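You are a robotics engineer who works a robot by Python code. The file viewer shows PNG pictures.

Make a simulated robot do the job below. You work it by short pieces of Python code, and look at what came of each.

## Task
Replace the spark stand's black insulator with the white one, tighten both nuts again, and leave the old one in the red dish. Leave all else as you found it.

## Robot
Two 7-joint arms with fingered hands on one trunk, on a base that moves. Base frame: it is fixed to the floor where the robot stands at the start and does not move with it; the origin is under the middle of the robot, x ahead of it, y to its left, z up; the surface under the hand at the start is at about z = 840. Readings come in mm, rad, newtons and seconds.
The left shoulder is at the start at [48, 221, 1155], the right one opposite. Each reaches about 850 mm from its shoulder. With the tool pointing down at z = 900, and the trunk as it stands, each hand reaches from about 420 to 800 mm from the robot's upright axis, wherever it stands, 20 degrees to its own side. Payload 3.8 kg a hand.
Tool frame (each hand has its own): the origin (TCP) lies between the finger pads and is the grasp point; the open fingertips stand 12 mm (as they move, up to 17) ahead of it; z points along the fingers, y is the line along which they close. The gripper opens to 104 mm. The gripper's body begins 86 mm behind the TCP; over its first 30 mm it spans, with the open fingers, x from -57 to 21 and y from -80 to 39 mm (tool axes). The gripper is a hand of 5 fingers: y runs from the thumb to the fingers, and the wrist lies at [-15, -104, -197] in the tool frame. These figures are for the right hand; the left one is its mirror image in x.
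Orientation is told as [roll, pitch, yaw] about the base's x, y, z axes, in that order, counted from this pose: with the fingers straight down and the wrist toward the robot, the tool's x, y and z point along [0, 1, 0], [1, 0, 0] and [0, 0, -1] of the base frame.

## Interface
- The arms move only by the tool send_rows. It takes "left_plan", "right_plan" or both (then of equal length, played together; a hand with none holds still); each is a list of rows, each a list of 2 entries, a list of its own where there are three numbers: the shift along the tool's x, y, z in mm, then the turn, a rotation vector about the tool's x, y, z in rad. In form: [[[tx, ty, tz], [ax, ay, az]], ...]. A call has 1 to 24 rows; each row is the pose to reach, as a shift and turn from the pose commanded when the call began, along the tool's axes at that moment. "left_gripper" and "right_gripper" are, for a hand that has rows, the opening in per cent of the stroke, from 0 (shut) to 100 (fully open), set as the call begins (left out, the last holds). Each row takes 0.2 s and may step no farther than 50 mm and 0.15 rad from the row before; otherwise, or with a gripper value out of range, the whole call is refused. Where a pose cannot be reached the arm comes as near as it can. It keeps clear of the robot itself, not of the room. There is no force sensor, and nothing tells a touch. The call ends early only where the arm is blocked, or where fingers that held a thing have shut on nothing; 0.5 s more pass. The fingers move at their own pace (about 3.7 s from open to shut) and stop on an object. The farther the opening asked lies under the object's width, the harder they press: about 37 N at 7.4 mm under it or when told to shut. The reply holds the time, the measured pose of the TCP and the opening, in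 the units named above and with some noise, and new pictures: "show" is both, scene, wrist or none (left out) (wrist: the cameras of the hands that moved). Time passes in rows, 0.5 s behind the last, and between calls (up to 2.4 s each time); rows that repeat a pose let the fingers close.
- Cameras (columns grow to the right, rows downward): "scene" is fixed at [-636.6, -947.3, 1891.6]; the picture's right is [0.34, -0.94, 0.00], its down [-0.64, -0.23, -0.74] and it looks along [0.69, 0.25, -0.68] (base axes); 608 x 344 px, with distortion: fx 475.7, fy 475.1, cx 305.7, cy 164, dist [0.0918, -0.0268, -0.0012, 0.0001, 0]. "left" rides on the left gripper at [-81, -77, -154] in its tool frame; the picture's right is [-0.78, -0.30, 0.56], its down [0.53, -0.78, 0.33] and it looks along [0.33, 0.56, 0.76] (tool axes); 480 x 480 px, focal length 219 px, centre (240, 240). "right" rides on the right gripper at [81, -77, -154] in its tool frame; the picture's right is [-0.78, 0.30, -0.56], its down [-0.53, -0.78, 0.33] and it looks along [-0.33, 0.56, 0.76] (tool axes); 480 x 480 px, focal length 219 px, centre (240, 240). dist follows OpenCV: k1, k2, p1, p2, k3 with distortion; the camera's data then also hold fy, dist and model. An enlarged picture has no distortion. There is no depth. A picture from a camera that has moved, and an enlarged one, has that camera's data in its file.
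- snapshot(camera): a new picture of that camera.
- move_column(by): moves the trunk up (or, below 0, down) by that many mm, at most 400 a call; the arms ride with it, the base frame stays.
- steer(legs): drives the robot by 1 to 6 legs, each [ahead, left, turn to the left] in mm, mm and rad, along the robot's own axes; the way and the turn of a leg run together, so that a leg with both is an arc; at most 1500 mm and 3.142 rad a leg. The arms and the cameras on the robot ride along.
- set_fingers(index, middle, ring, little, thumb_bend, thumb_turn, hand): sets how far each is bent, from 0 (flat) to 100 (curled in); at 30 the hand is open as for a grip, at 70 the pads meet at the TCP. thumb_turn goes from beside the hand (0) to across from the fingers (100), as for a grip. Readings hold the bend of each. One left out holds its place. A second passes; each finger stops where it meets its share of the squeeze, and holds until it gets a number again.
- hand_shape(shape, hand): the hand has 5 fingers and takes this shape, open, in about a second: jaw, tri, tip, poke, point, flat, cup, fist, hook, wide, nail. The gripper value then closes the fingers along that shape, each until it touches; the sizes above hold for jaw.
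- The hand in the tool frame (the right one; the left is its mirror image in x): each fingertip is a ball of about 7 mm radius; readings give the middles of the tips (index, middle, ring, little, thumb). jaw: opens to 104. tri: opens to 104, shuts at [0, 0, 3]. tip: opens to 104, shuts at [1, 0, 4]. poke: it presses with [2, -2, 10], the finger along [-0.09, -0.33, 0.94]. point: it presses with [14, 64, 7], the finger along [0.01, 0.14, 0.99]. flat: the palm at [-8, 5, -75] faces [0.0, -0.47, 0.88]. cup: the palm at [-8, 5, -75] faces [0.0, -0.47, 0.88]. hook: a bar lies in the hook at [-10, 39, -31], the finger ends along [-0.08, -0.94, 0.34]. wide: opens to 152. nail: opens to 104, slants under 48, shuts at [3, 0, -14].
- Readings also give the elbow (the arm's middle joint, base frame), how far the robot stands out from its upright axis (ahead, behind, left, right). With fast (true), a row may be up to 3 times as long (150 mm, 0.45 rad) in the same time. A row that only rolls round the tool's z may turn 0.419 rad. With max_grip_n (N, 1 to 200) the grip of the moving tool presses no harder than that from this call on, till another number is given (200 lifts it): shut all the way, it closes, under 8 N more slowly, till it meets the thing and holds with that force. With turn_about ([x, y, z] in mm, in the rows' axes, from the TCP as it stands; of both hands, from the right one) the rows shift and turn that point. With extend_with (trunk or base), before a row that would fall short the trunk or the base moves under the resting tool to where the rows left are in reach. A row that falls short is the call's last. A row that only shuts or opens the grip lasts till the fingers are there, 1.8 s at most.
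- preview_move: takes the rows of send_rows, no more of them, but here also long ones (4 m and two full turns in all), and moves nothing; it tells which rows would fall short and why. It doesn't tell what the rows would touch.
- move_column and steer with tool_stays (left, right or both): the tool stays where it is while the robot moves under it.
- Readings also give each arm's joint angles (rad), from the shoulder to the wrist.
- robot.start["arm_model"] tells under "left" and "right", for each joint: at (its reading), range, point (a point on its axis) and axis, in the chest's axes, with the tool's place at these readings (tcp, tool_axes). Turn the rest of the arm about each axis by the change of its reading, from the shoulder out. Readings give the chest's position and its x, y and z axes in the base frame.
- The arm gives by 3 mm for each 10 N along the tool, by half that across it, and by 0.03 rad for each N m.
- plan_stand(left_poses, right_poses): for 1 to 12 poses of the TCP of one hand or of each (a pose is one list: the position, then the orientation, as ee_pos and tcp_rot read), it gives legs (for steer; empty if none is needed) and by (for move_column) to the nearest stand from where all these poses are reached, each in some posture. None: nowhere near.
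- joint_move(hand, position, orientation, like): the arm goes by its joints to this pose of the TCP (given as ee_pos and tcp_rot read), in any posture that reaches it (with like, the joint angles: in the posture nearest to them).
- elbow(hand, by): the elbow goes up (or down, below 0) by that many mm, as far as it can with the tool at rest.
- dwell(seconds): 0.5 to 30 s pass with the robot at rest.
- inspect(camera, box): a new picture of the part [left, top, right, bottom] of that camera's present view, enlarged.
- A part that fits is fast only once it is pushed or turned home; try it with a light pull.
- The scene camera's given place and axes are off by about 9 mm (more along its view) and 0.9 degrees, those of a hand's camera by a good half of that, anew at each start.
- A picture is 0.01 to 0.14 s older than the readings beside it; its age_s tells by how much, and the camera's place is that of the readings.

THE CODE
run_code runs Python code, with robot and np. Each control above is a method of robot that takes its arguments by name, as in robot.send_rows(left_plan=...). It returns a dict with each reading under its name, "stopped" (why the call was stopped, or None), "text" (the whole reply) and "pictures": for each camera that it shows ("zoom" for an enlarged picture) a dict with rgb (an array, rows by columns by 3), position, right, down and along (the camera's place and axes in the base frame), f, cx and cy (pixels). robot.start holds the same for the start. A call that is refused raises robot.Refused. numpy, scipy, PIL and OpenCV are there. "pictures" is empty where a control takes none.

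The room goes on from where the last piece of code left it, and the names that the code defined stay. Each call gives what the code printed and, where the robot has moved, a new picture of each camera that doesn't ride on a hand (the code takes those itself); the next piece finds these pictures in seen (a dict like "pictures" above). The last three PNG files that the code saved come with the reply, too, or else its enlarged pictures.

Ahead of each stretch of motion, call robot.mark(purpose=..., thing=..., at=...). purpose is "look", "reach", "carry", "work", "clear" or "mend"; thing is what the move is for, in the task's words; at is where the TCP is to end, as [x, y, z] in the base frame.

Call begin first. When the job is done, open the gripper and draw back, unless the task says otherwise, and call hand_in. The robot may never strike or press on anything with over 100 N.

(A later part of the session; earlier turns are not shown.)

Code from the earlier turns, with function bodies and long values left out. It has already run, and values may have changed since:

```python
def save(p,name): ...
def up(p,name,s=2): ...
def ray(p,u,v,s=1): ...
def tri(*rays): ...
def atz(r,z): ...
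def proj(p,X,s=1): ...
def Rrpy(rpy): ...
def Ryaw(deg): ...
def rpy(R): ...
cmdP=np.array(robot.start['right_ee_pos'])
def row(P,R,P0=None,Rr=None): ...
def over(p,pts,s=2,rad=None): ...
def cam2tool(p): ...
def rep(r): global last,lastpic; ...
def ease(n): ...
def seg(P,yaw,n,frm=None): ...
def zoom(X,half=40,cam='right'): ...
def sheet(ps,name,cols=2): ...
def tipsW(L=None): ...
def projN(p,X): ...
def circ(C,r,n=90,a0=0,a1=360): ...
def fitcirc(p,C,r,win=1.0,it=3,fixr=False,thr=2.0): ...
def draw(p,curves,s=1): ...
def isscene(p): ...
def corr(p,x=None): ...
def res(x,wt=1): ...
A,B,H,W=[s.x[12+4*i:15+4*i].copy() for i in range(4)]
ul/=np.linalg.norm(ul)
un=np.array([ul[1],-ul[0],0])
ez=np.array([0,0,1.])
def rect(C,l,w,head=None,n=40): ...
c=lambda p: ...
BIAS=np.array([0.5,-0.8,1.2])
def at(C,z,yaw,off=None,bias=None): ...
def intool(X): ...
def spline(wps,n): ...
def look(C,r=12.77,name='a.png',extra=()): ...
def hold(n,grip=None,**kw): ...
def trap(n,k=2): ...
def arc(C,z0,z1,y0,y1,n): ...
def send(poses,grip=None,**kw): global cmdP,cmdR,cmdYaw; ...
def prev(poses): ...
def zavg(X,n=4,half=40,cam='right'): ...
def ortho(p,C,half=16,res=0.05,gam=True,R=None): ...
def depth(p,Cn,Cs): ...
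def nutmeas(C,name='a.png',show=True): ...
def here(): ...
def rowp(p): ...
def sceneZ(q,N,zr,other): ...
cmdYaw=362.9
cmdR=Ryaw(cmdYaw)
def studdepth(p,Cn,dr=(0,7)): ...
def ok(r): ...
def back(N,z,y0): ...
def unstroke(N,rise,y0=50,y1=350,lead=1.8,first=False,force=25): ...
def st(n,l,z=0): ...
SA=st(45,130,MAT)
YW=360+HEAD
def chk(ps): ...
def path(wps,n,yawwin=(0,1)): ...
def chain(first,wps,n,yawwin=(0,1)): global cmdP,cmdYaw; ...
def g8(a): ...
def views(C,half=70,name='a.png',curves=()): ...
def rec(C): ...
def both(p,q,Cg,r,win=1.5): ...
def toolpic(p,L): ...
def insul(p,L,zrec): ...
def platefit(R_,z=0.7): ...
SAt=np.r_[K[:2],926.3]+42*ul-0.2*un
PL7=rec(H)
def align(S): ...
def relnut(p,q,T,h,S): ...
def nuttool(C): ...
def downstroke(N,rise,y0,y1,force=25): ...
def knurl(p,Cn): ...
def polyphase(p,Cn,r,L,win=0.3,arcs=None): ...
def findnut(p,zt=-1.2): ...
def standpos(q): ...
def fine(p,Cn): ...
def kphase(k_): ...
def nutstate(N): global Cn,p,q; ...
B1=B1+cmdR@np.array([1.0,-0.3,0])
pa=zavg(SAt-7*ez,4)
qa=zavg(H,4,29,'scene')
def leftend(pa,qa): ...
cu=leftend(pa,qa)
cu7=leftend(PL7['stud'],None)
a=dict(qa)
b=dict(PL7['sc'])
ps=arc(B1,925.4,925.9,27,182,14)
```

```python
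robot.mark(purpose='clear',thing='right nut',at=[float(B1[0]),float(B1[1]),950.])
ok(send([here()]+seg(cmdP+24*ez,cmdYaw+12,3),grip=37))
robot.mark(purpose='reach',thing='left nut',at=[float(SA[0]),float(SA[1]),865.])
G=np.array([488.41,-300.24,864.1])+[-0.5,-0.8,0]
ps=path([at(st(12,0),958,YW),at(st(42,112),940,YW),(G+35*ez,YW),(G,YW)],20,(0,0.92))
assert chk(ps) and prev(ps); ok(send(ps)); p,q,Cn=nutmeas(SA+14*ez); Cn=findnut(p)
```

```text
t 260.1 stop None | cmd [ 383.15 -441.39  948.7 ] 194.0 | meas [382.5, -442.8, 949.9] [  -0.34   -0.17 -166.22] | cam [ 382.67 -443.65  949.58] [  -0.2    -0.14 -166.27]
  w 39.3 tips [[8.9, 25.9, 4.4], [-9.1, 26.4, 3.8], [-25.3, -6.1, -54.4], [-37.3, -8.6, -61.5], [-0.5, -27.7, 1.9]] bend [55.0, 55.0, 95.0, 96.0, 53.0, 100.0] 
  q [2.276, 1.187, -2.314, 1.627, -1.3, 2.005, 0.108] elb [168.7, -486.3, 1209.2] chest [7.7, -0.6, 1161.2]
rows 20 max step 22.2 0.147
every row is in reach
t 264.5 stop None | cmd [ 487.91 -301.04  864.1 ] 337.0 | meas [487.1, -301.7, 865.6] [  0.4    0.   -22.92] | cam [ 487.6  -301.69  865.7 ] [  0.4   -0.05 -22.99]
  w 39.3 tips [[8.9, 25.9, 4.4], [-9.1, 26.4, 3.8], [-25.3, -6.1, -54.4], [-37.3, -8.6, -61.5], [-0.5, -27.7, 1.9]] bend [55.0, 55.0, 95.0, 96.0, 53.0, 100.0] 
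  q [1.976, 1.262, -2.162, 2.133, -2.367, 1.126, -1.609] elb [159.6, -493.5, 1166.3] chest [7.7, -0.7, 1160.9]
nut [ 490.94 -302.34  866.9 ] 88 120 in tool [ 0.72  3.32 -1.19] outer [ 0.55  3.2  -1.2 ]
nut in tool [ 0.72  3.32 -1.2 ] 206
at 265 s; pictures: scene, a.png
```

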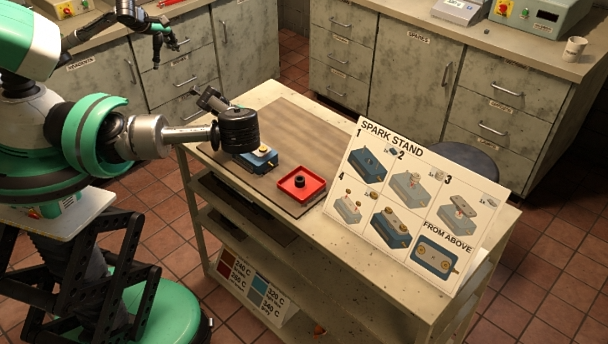

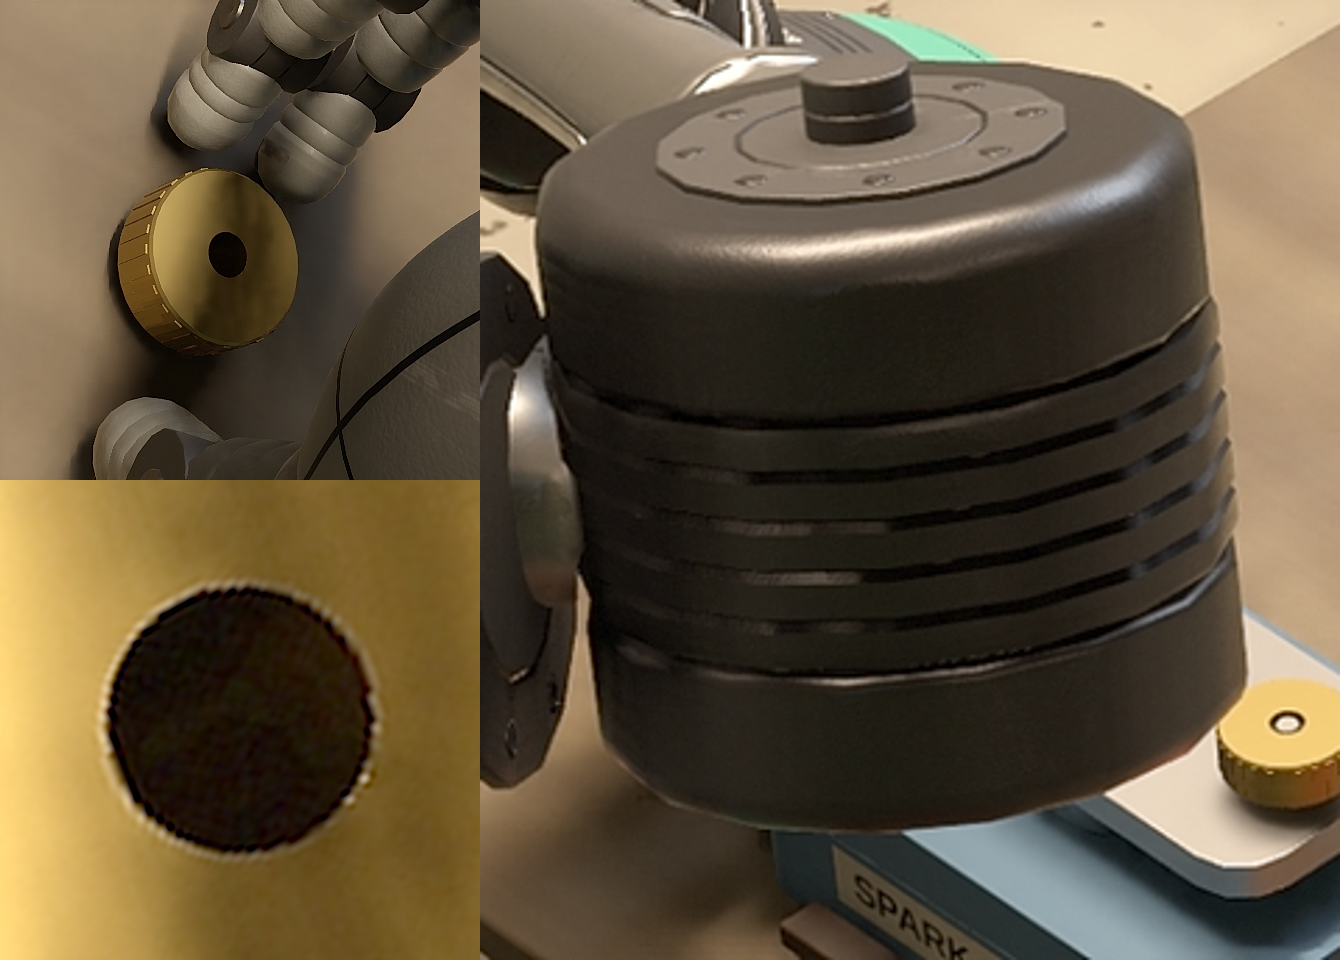

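```python
ok(send([(cmdP+cmdR@np.array([0.2,1.5,0]),YW)]*5,grip=15,max_grip_n=22))
A2=B1+84*ul
robot.mark(purpose='carry',thing='left nut',at=[float(A2[0]),float(A2[1]),930.])
ps=path([(cmdP+25*ez,YW),at(st(38,112),945,345),at(st(6,54),962,350),at(A2,951,350)],13)
assert chk(ps) and prev(ps); ok(send(ps))
p,q,T,h,s_=align(SAt+[-0.7,-1,0])
```

```text
t 266.0 stop None | cmd [ 489.37 -301.44  864.1 ] 337.0 | meas [488.8, -303.1, 865.0] [  0.29   0.   -23.03] | cam [ 487.92 -302.9   865.64] [  0.4    0.   -23.07]
  w 19.3 tips [[9.7, 17.2, 3.2], [-10.7, 16.6, 2.9], [-24.9, -8.4, -63.4], [-35.9, -8.1, -68.3], [1.4, -14.6, 1.6]] bend [63.0, 63.0, 100.0, 100.0, 62.0, 100.0] 
  q [1.976, 1.26, -2.162, 2.126, -2.365, 1.122, -1.609] elb [161.9, -491.4, 1170.0] chest [7.7, -0.7, 1160.9]
rows 13 max step 21.6 0.019
every row is in reach
t 269.1 stop None | cmd [ 412.1  -364.58  949.8 ] 350.0 | meas [410.6, -365.9, 950.6] [  0.11  -0.11 -10.03] | cam [ 411.   -365.89  951.95] [  0.18  -0.   -10.04]
  w 19.6 tips [[8.8, 16.3, 2.6], [-10.7, 16.6, 2.9], [-25.4, -4.0, -64.7], [-36.9, -5.9, -69.7], [-0.3, -16.1, 2.5]] bend [63.0, 64.0, 100.0, 100.0, 62.0, 100.0] 
  q [2.185, 1.822, -2.028, 2.356, -2.093, 1.187, -2.34] elb [10.8, -510.6, 1121.1] chest [6.7, -1.3, 1159.5]
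[ 413.73 -366.76  952.3 ] [0.34, 0.34] r 3.36 3.24 n 120 120
nut in tool [2.06 0.28 1.2 ] 120 outer [1.92 0.2  1.2 ] 12.71 85 | world [ 413.73 -366.76  952.3 ] | hole by hand [ 413.62 -366.38  912.7 ] 85 | stud by scene [ 413.13 -366.55  926.3 ] 83
at 269 s; pictures: scene, a.png
```

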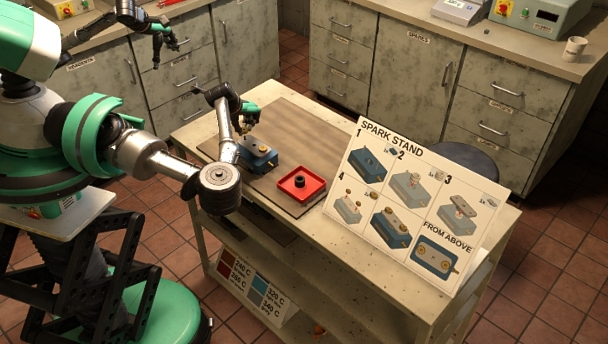

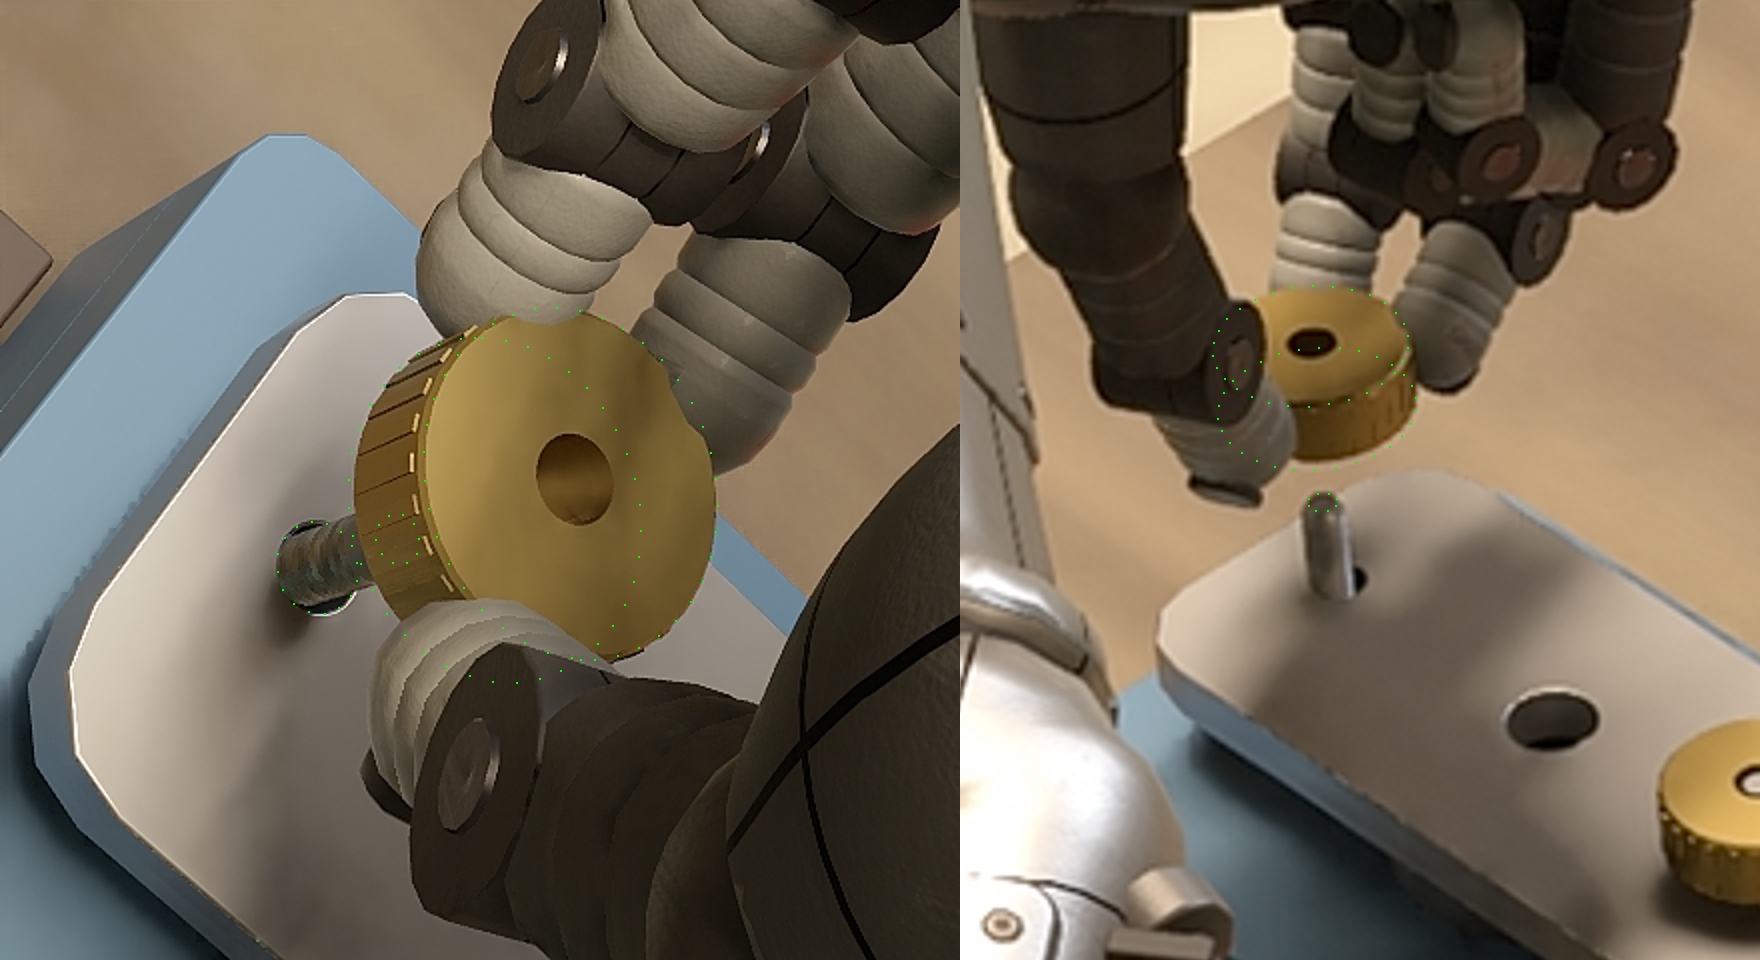

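```python
qa=zavg(H,4,29,'scene')
def platelie(qa,sA=None):
    sB,r,nB=fitcirc(qa,np.r_[B1[:2]-[1,1.4],926.75],3.35,1.6,it=4,fixr=True)
    if sA is None: sA,r,nA=fitcirc(qa,sB+84*ul,3.35,1.6,it=4,fixr=True)
    m=(sA+sB)/2; hc,r,nh=fitcirc(qa,np.r_[m[:2],912.67],6.1,1.6,it=4,fixr=True)
    print('A',sA,'B',sB,nB,'centre hole rel. studs n,l',round((hc-m)@un,2),round((hc-m)@ul,2),nh); return sA,sB
platelie(qa,s_); 
a0=nuttool(SAt+24*ez)
P0=cmdP+np.array([-0.3,0.4,0])
ok(send([(P0-ez*d_,350) for d_ in (3,7,10,11.7,13.2,14.7,16.3)]))
a1=nuttool(SAt+8*ez)
if np.linalg.norm(a1-a0)<0.8:
    ok(send([(cmdP-ez*d_,350) for d_ in (2.5,5,6.3,7.0)]))
    p,q,Cn=nutmeas(A); r0=studdepth(p,Cn)
else: p,q,Cn=nutmeas(A+6*ez)
```

```text
A [ 413.13 -366.55  926.3 ] B [ 380.4  -444.03  926.75] 120 centre hole rel. studs n,l 0.63 -0.98 109
nut in tool [2.06 0.28 1.2 ] 120
t 270.7 stop None | cmd [ 411.8  -364.18  933.5 ] 350 | meas [411.1, -366.5, 936.0] [  0.11   0.   -10.03] | cam [ 410.67 -365.41  935.16] [ 0.28  0.1  -9.97]
  w 19.6 tips [[8.8, 16.3, 2.6], [-8.6, 16.2, 3.8], [-25.4, -4.0, -64.7], [-36.9, -5.9, -69.7], [-0.3, -16.1, 2.5]] bend [63.0, 64.0, 100.0, 100.0, 62.0, 100.0] 
  q [2.152, 1.822, -2.054, 2.354, -2.136, 1.145, -2.32] elb [11.5, -510.0, 1122.5] chest [6.8, -1.2, 1159.5]
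nut in tool [2.04 0.29 1.2 ] 120
t 271.8 stop None | cmd [ 411.8  -364.18  926.5 ] 350 | meas [410.6, -365.5, 929.4] [  0.11  -0.17 -10.08] | cam [ 411.49 -365.71  929.85] [  0.11  -0.23 -10.14]
  w 19.5 tips [[7.8, 15.4, 3.1], [-7.3, 15.7, 2.3], [-25.4, -4.0, -64.7], [-36.9, -5.9, -69.7], [-0.3, -16.1, 2.5]] bend [64.0, 63.0, 100.0, 100.0, 62.0, 100.0] 
  q [2.136, 1.819, -2.066, 2.353, -2.159, 1.126, -2.304] elb [11.6, -511.0, 1122.2] chest [6.6, -1.2, 1159.6]
nut [ 413.26 -366.02  931.06] 93 120 in tool [ 0.01  1.8  -1.2 ] outer [-0.11  1.75 -1.2 ]
rise from stud depth 3.95 score 45.7
at 272 s; pictures: scene, a.png
```

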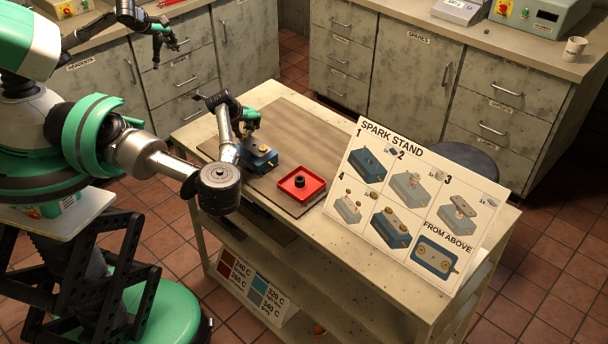

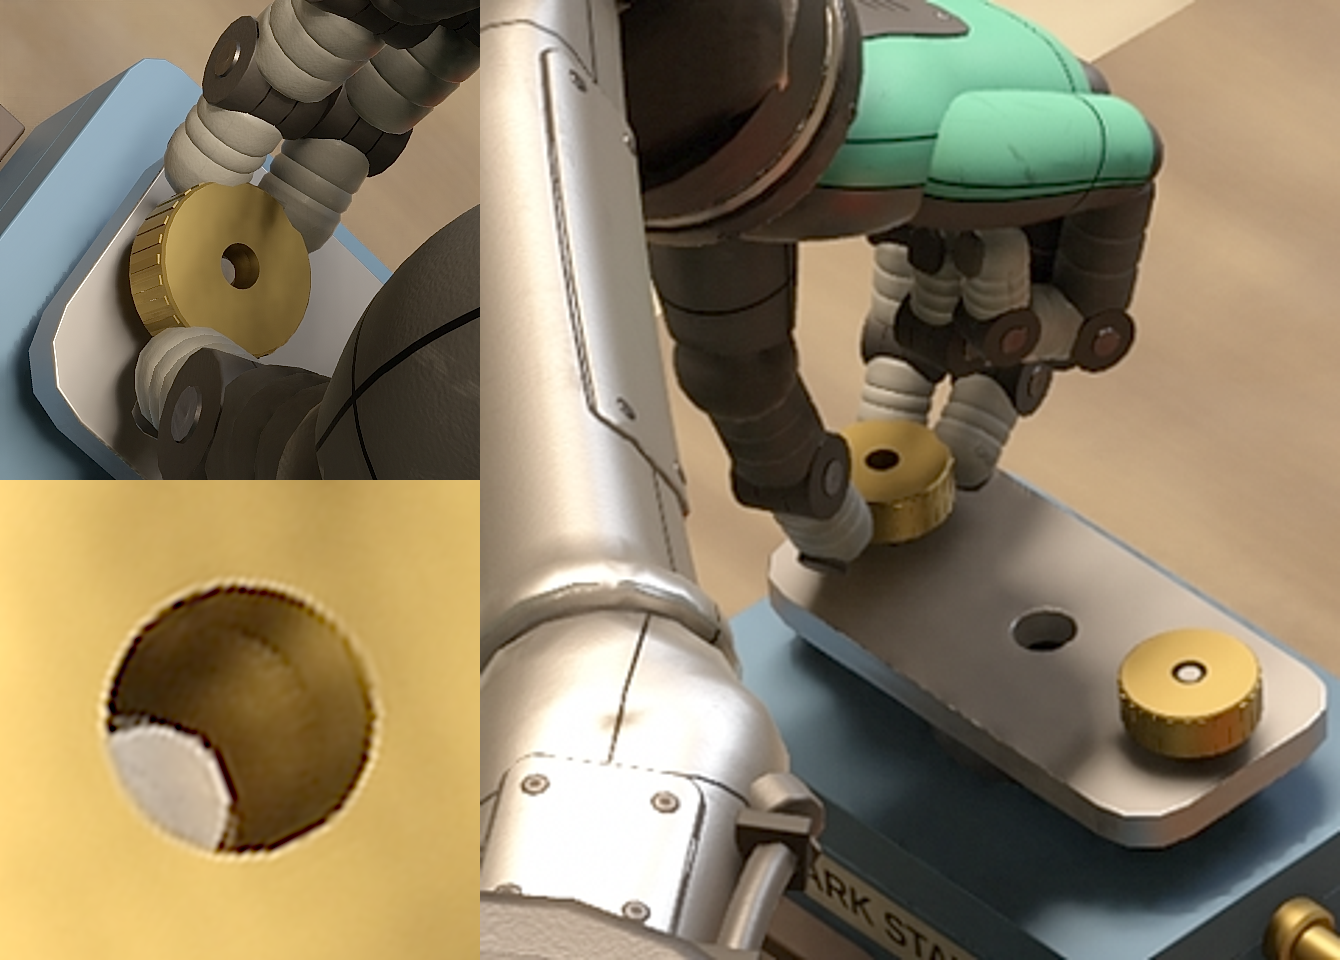

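```python
robot.mark(purpose='work',thing='left nut (screw down)',at=[float(A2[0]),float(A2[1]),926.])
A2=A2+np.array([-0.3,0.4,0]); z=cmdP[2]+BIAS[2]
ps=arc(A2,z,z-0.7,350,42,23); assert prev(ps); ok(send(ps)); p,q,Cn=nutmeas(A); rise=studdepth(p,Cn)
if abs(rise-(r0-308/360))<0.3:
  for k in range(3):
    e=downstroke(A2,rise,362,42); print('expected',e)
    p,q,Cn=nutmeas(A); rise=studdepth(p,Cn)
    if abs(e-rise)>0.3: break
```

```text
every row is in reach
t 276.7 stop None | cmd [ 412.6  -365.69  925.8 ] 42.0 | meas [410.7, -365.7, 927.7] [ 0.34 -0.23 41.71] | cam [ 411.77 -366.5   928.84] [ 0.37 -0.41 41.89]
  w 19.5 tips [[7.8, 15.4, 3.1], [-8.3, 16.5, 3.5], [-25.4, -4.0, -64.7], [-36.9, -5.9, -69.7], [-0.3, -16.1, 2.5]] bend [64.0, 64.0, 100.0, 100.0, 62.0, 100.0] 
  q [2.005, 1.773, -1.923, 2.047, -1.323, 0.972, 2.594] elb [23.1, -515.2, 1135.3] chest [7.1, 0.7, 1159.5]
nut [ 413.18 -365.34  930.05] 102 120 in tool [-0.08  1.84 -1.2 ] outer [-0.17  1.7  -1.2 ]
rise from stud depth 3.11 score 37.7
every row is in reach
t 282.4 stop None | cmd [ 411.86 -364.58  927.61] 362.0 | meas [410.2, -365.9, 928.8] [ 0.   -0.23  2.01] | cam [ 410.59 -367.09  929.98] [ 0.06 -0.2   2.06]
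  w 39.9 tips [[7.9, 26.0, 4.2], [-8.2, 25.4, 3.0], [-24.9, -7.0, -54.9], [-37.1, -8.1, -62.0], [0.2, -27.2, 1.9]] bend [55.0, 56.0, 95.0, 97.0, 53.0, 100.0] 
  q [2.128, 1.857, -2.044, 2.306, -2.005, 1.021, -2.62] elb [0.4, -508.5, 1118.8] chest [8.6, -1.1, 1161.2]
every row is in reach
t 288.1 stop None | cmd [ 412.6  -365.69  926.72] 42.0 | meas [412.5, -367.2, 928.6] [ 0.23 -0.06 41.94] | cam [ 412.82 -367.66  928.07] [ 0.25 -0.24 41.84]
  w 19.8 tips [[8.3, 17.1, 4.5], [-8.7, 16.1, 3.2], [-24.9, -4.5, -65.9], [-37.0, -5.8, -70.9], [-0.6, -15.9, 1.8]] bend [62.0, 64.0, 100.0, 100.0, 62.0, 100.0] 
  q [1.974, 1.77, -1.897, 2.047, -1.325, 0.967, 2.594] elb [21.0, -513.0, 1138.4] chest [9.0, -0.5, 1158.6]
expected 2.221111111111111
nut [ 413.11 -365.28  929.28] 84 116 in tool [ 1.59  1.8  -1.19] outer [ 1.51  1.6  -1.2 ]
rise from stud depth 2.23 score 59.3
every row is in reach
t 293.8 stop None | cmd [ 411.86 -364.58  926.73] 362.0 | meas [411.3, -365.5, 926.9] [0.17 0.11 1.89] | cam [ 410.81 -366.22  927.24] [0.21 0.05 2.06]
  w 37.5 tips [[7.6, 26.4, 3.7], [-9.0, 26.3, 3.8], [-25.5, -7.9, -54.8], [-36.3, -7.7, -62.3], [0.3, -26.6, 3.0]] bend [55.0, 55.0, 95.0, 96.0, 56.0, 100.0] 
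  q [2.135, 1.854, -2.054, 2.302, -2.005, 1.023, -2.618] elb [3.6, -508.3, 1119.9] chest [8.3, 0.3, 1161.1]
every row is in reach
t 299.7 stop None | cmd [ 412.6  -365.69  925.84] 42.0 | meas [412.1, -366.4, 926.9] [ 0.    0.06 41.88] | cam [ 412.12 -367.11  928.62] [-0.02 -0.14 41.82]
  w 18.7 tips [[7.7, 16.6, 4.1], [-8.9, 16.4, 4.4], [-25.3, -4.2, -65.6], [-36.7, -5.0, -69.9], [0.5, -16.5, 2.6]] bend [63.0, 63.0, 100.0, 100.0, 63.0, 100.0] 
  q [1.948, 1.77, -1.876, 2.054, -1.328, 0.958, 2.597] elb [19.8, -512.2, 1138.1] chest [9.4, -0.2, 1160.1]
expected 1.3411111111111111
nut [ 413.31 -366.06  929.82] 93 111 in tool [-0.01  1.6  -1.2 ] outer [-0.05  1.41 -1.2 ]
rise from stud depth 1.39 score 93.1
every row is in reach
t 305.6 stop None | cmd [ 411.86 -364.58  925.89] 362.0 | meas [411.6, -366.2, 927.4] [ 0.11 -0.17  1.89] | cam [ 410.54 -366.08  928.04] [ 0.17 -0.13  2.02]
  w 40.2 tips [[9.3, 26.6, 4.2], [-8.7, 27.0, 4.6], [-25.4, -7.3, -55.5], [-35.9, -9.1, -62.4], [0.3, -27.2, 1.4]] bend [55.0, 55.0, 95.0, 96.0, 53.0, 100.0] 
  q [2.18, 1.864, -2.093, 2.306, -2.014, 1.033, -2.623] elb [1.0, -508.2, 1114.7] chest [7.8, -0.0, 1160.1]
every row is in reach
t 311.7 stop None | cmd [ 412.6  -365.69  925.  ] 42.0 | meas [413.4, -366.8, 926.1] [ 0.11 -0.06 42.11] | cam [ 411.77 -366.66  927.02] [ 0.17 -0.27 42.2 ]
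  w 19.3 tips [[9.4, 15.6, 3.9], [-9.7, 15.9, 4.0], [-25.2, -4.6, -65.1], [-37.4, -6.2, -71.5], [0.0, -16.0, 1.8]] bend [63.0, 64.0, 100.0, 100.0, 62.0, 100.0] 
  q [1.96, 1.77, -1.887, 2.047, -1.318, 0.962, 2.585] elb [21.5, -511.4, 1137.7] chest [10.1, -0.1, 1159.9]
expected 0.5011111111111113
nut [ 412.06 -365.13  928.22] 77 120 in tool [ 0.94  1.24 -1.19] outer [ 0.93  1.02 -1.2 ]
rise from stud depth 0.47 score 103.0
at 312 s; pictures: scene, a.png
```

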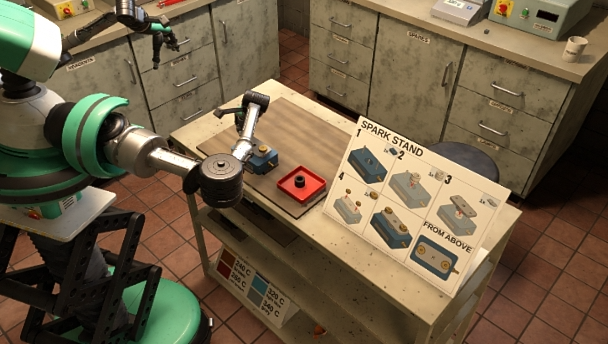

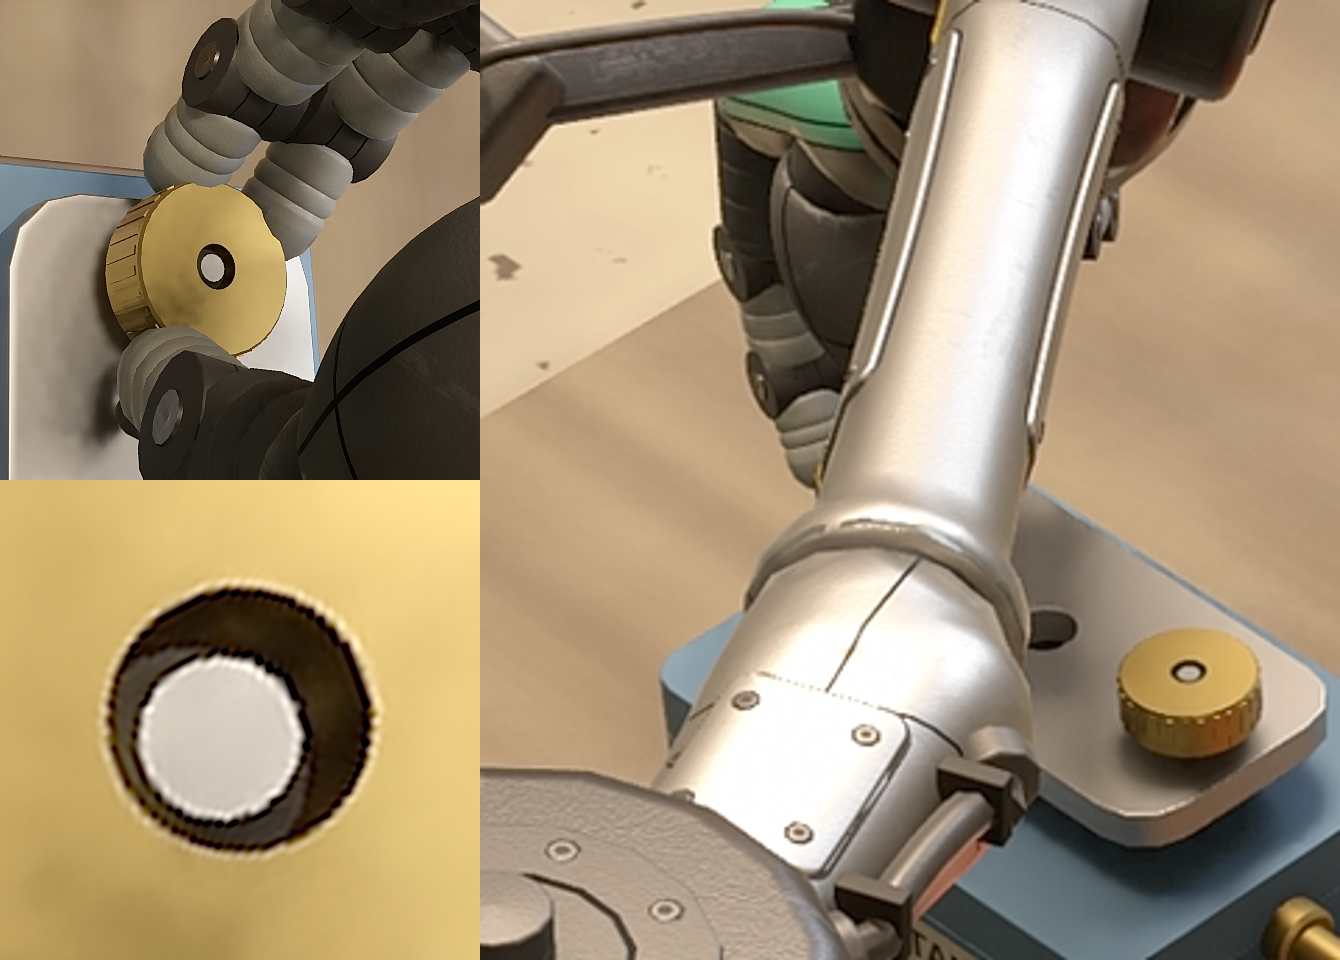

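```python
robot.mark(purpose='work',thing='left nut (tighten)',at=[float(A2[0]),float(A2[1]),925.5])
back(A2,925.9,360)
ok(hold(1,grip=15,max_grip_n=28)); nutstate(A)
ps=arc(A2,925.9,925.4,360,160,18); assert prev(ps); ok(send(ps)); nutstate(A)
```

```text
every row is in reach
t 318.1 stop None | cmd [ 411.84 -364.52  924.7 ] 360.0 | meas [411.1, -366.3, 925.8] [ 0.   -0.11 -0.11] | cam [ 409.82 -365.29  924.96] [ 0.04 -0.23 -0.22]
  w 38.7 tips [[8.5, 26.7, 4.2], [-8.9, 25.3, 3.4], [-25.0, -6.1, -55.5], [-36.8, -7.8, -62.3], [-0.2, -26.9, 3.2]] bend [55.0, 55.0, 95.0, 96.0, 55.0, 100.0] 
  q [2.105, 1.852, -2.035, 2.32, -2.046, 1.028, -2.553] elb [0.1, -511.1, 1122.3] chest [8.2, -0.1, 1160.3]
t 319.8 stop None | cmd [ 411.84 -364.52  924.7 ] 360.0 | meas [411.6, -366.2, 926.0] [ 0.   -0.23 -0.11] | cam [ 410.36 -365.23  925.2 ] [ 0.08 -0.31 -0.26]
  w 18.2 tips [[9.4, 16.6, 4.4], [-9.3, 16.9, 2.9], [-25.4, -7.2, -61.0], [-36.4, -6.9, -67.2], [-0.3, -15.5, 2.0]] bend [62.0, 63.0, 99.0, 100.0, 63.0, 100.0] 
  q [2.105, 1.852, -2.035, 2.318, -2.046, 1.026, -2.552] elb [0.1, -511.1, 1122.3] chest [8.4, -0.1, 1160.4]
nut [ 412.73 -364.55  926.41] 96 120 in tool [ 0.69  2.38 -1.2 ] outer [ 0.57  2.27 -1.2 ]
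nut in tool [ 0.69  2.37 -1.21] 218
rise from stud depth 0.49 score 80.1
fine rise 0.503 across -0.01 r 3.339 2.008 120 120
PHASE 1.6 RISE 0.503
every row is in reach
t 323.7 stop None | cmd [ 415.66 -364.39  924.2 ] 160.0 | meas [414.3, -365.0, 924.0] [ -0.11  -0.34 160.03] | cam [ 413.99 -366.63  924.87] [ -0.12  -0.37 160.02]
  w 20.0 tips [[10.0, 16.2, 3.7], [-8.4, 16.0, 3.0], [-25.7, -4.5, -66.4], [-37.3, -5.1, -70.7], [-0.3, -15.5, 2.0]] bend [63.0, 63.0, 100.0, 100.0, 63.0, 100.0] 
  q [1.944, 1.093, -1.997, 1.471, -1.019, 1.874, 0.714] elb [205.7, -468.3, 1182.5] chest [9.0, 0.1, 1161.2]
nut [ 411.69 -366.12  926.08] 86 120 in tool [ 0.3   2.34 -1.2 ] outer [ 0.21  2.19 -1.2 ]
nut in tool [ 0.3   2.34 -1.2 ] 207
rise from stud depth -0.03 score 13.8
fine rise -0.025 across 0.0 r 3.37 2.006 120 120
PHASE 11.0 RISE -0.025
at 324 s; pictures: scene, a.png, b.png
```

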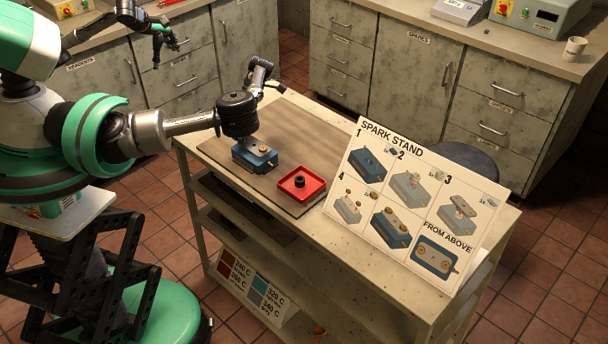

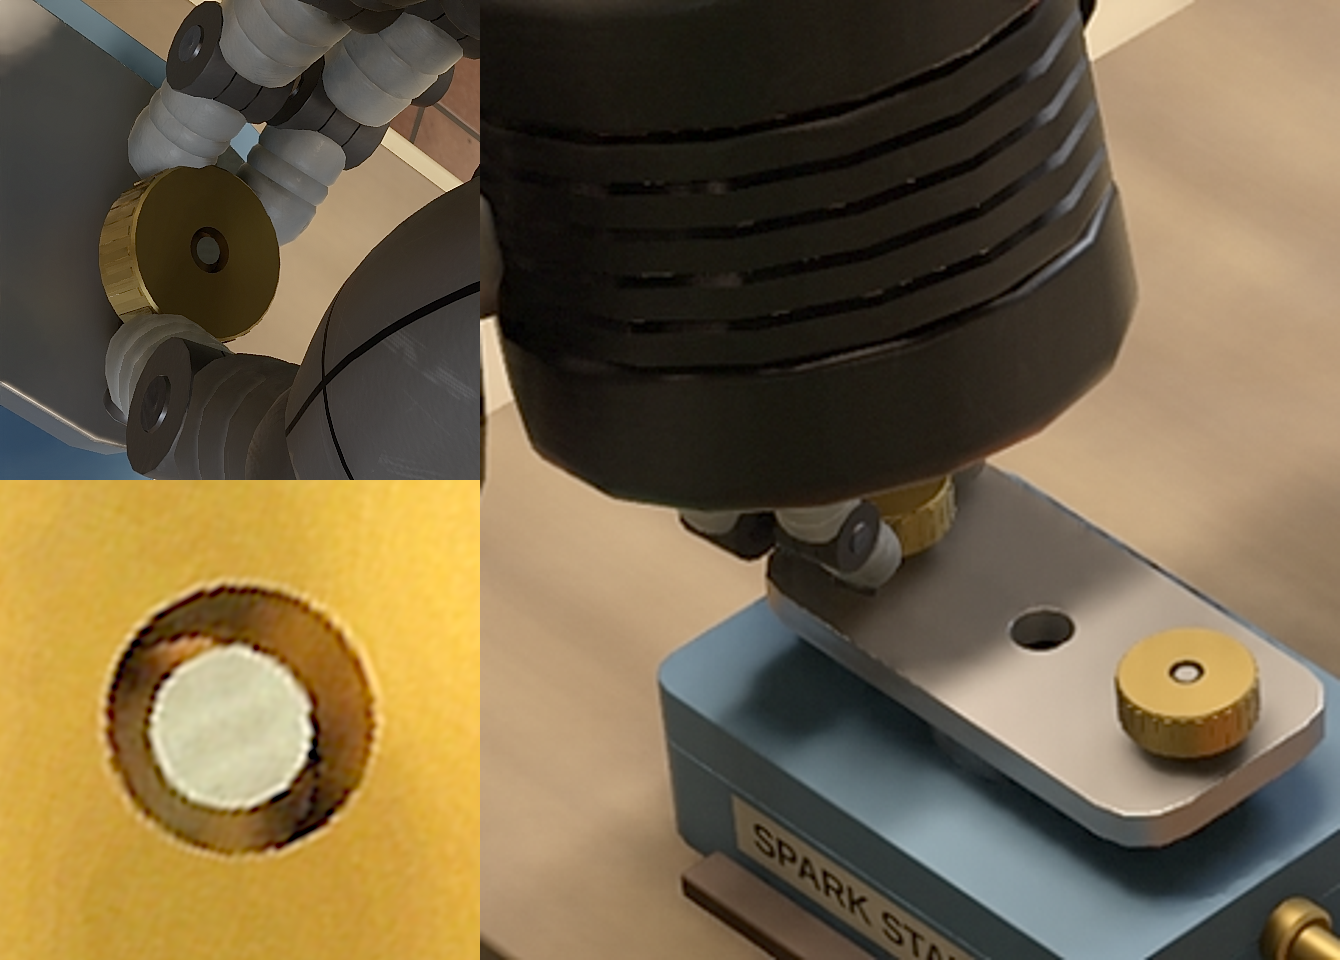

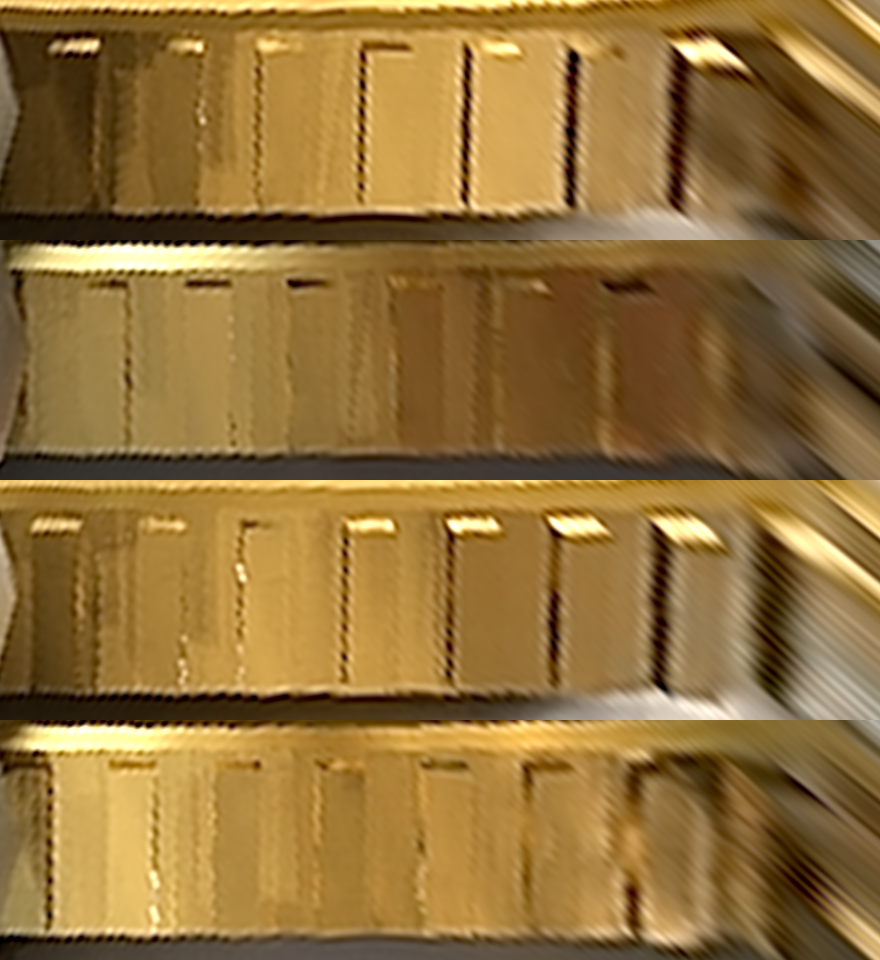

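```python
ok(send(arc(A2,925.4,925.4,160,128,5))); nutstate(A)
```

```text
t 325.2 stop None | cmd [ 415.22 -365.37  924.2 ] 128.0 | meas [413.2, -365.2, 924.3] [ -0.29  -0.06 127.94] | cam [ 412.62 -367.03  924.35] [ -0.19   0.01 127.8 ]
  w 19.2 tips [[7.6, 17.3, 4.3], [-8.3, 16.9, 4.1], [-25.7, -4.5, -66.4], [-37.3, -5.1, -70.7], [-0.3, -15.5, 2.0]] bend [63.0, 63.0, 100.0, 100.0, 63.0, 100.0] 
  q [1.934, 1.243, -1.958, 1.506, -0.899, 1.681, 1.134] elb [167.1, -489.4, 1174.6] chest [8.8, 0.2, 1161.2]
nut [ 411.22 -365.4   925.55] 86 120 in tool [ 0.1   2.14 -1.2 ] outer [ 0.03  2.04 -1.2 ]
nut in tool [ 0.1   2.14 -1.21] 205
rise from stud depth -0.15 score 13.6
fine rise -0.108 across -0.004 r 3.361 2.015 119 120
PHASE 11.3 RISE -0.108
at 325 s; pictures: scene, a.png, b.png
```

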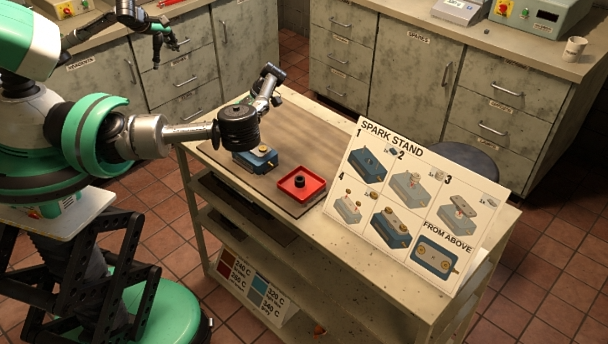

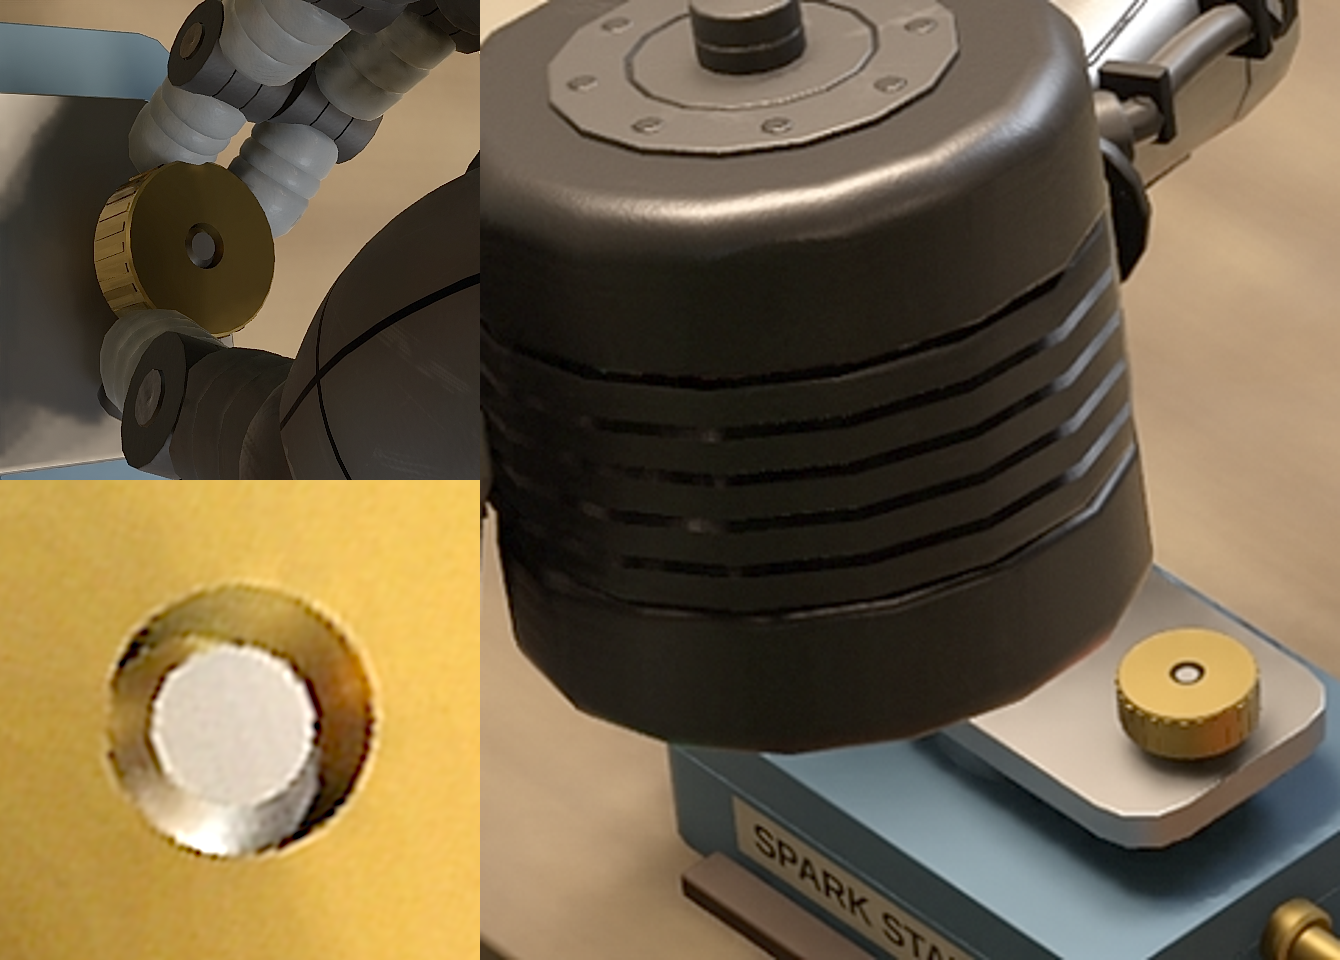

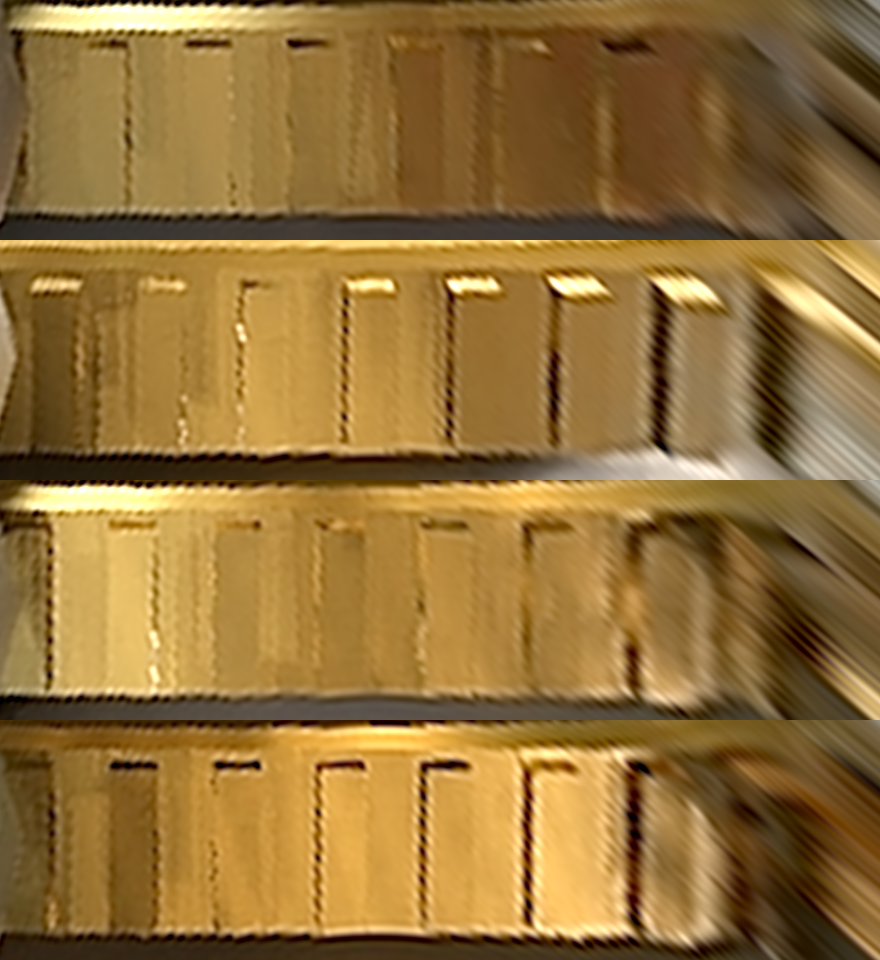

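```python
ok(send(arc(A2,925.4,925.3,128,44,9))); nutstate(A)
```

```text
t 327.5 stop None | cmd [ 412.65 -365.72  924.1 ] 44.0 | meas [409.2, -362.3, 924.3] [ 0.46 -0.4  44.06] | cam [ 408.7  -363.92  924.84] [ 0.55 -0.45 44.02]
  w 18.3 tips [[7.9, 12.4, 3.2], [-9.0, 17.5, 3.9], [-25.7, -4.5, -66.4], [-37.3, -5.1, -70.7], [6.5, -10.7, 1.0]] bend [68.0, 61.0, 100.0, 100.0, 64.0, 98.0] 
  q [1.977, 1.768, -1.911, 2.042, -1.293, 0.969, 2.541] elb [23.4, -511.1, 1137.2] chest [8.9, -0.7, 1160.2]
nut [ 410.15 -364.63  926.03] 59 62 in tool [-1.51  0.56 -1.2 ] outer [-1.38  0.56 -1.2 ]
nut in tool [ 0.06  3.05 -1.21] 109
rise from stud depth -0.35 score 4.4
fine rise -0.312 across 0.101 r 3.276 1.918 64 82
PHASE 6.5 RISE -0.312
at 327 s; pictures: scene, a.png, b.png
```

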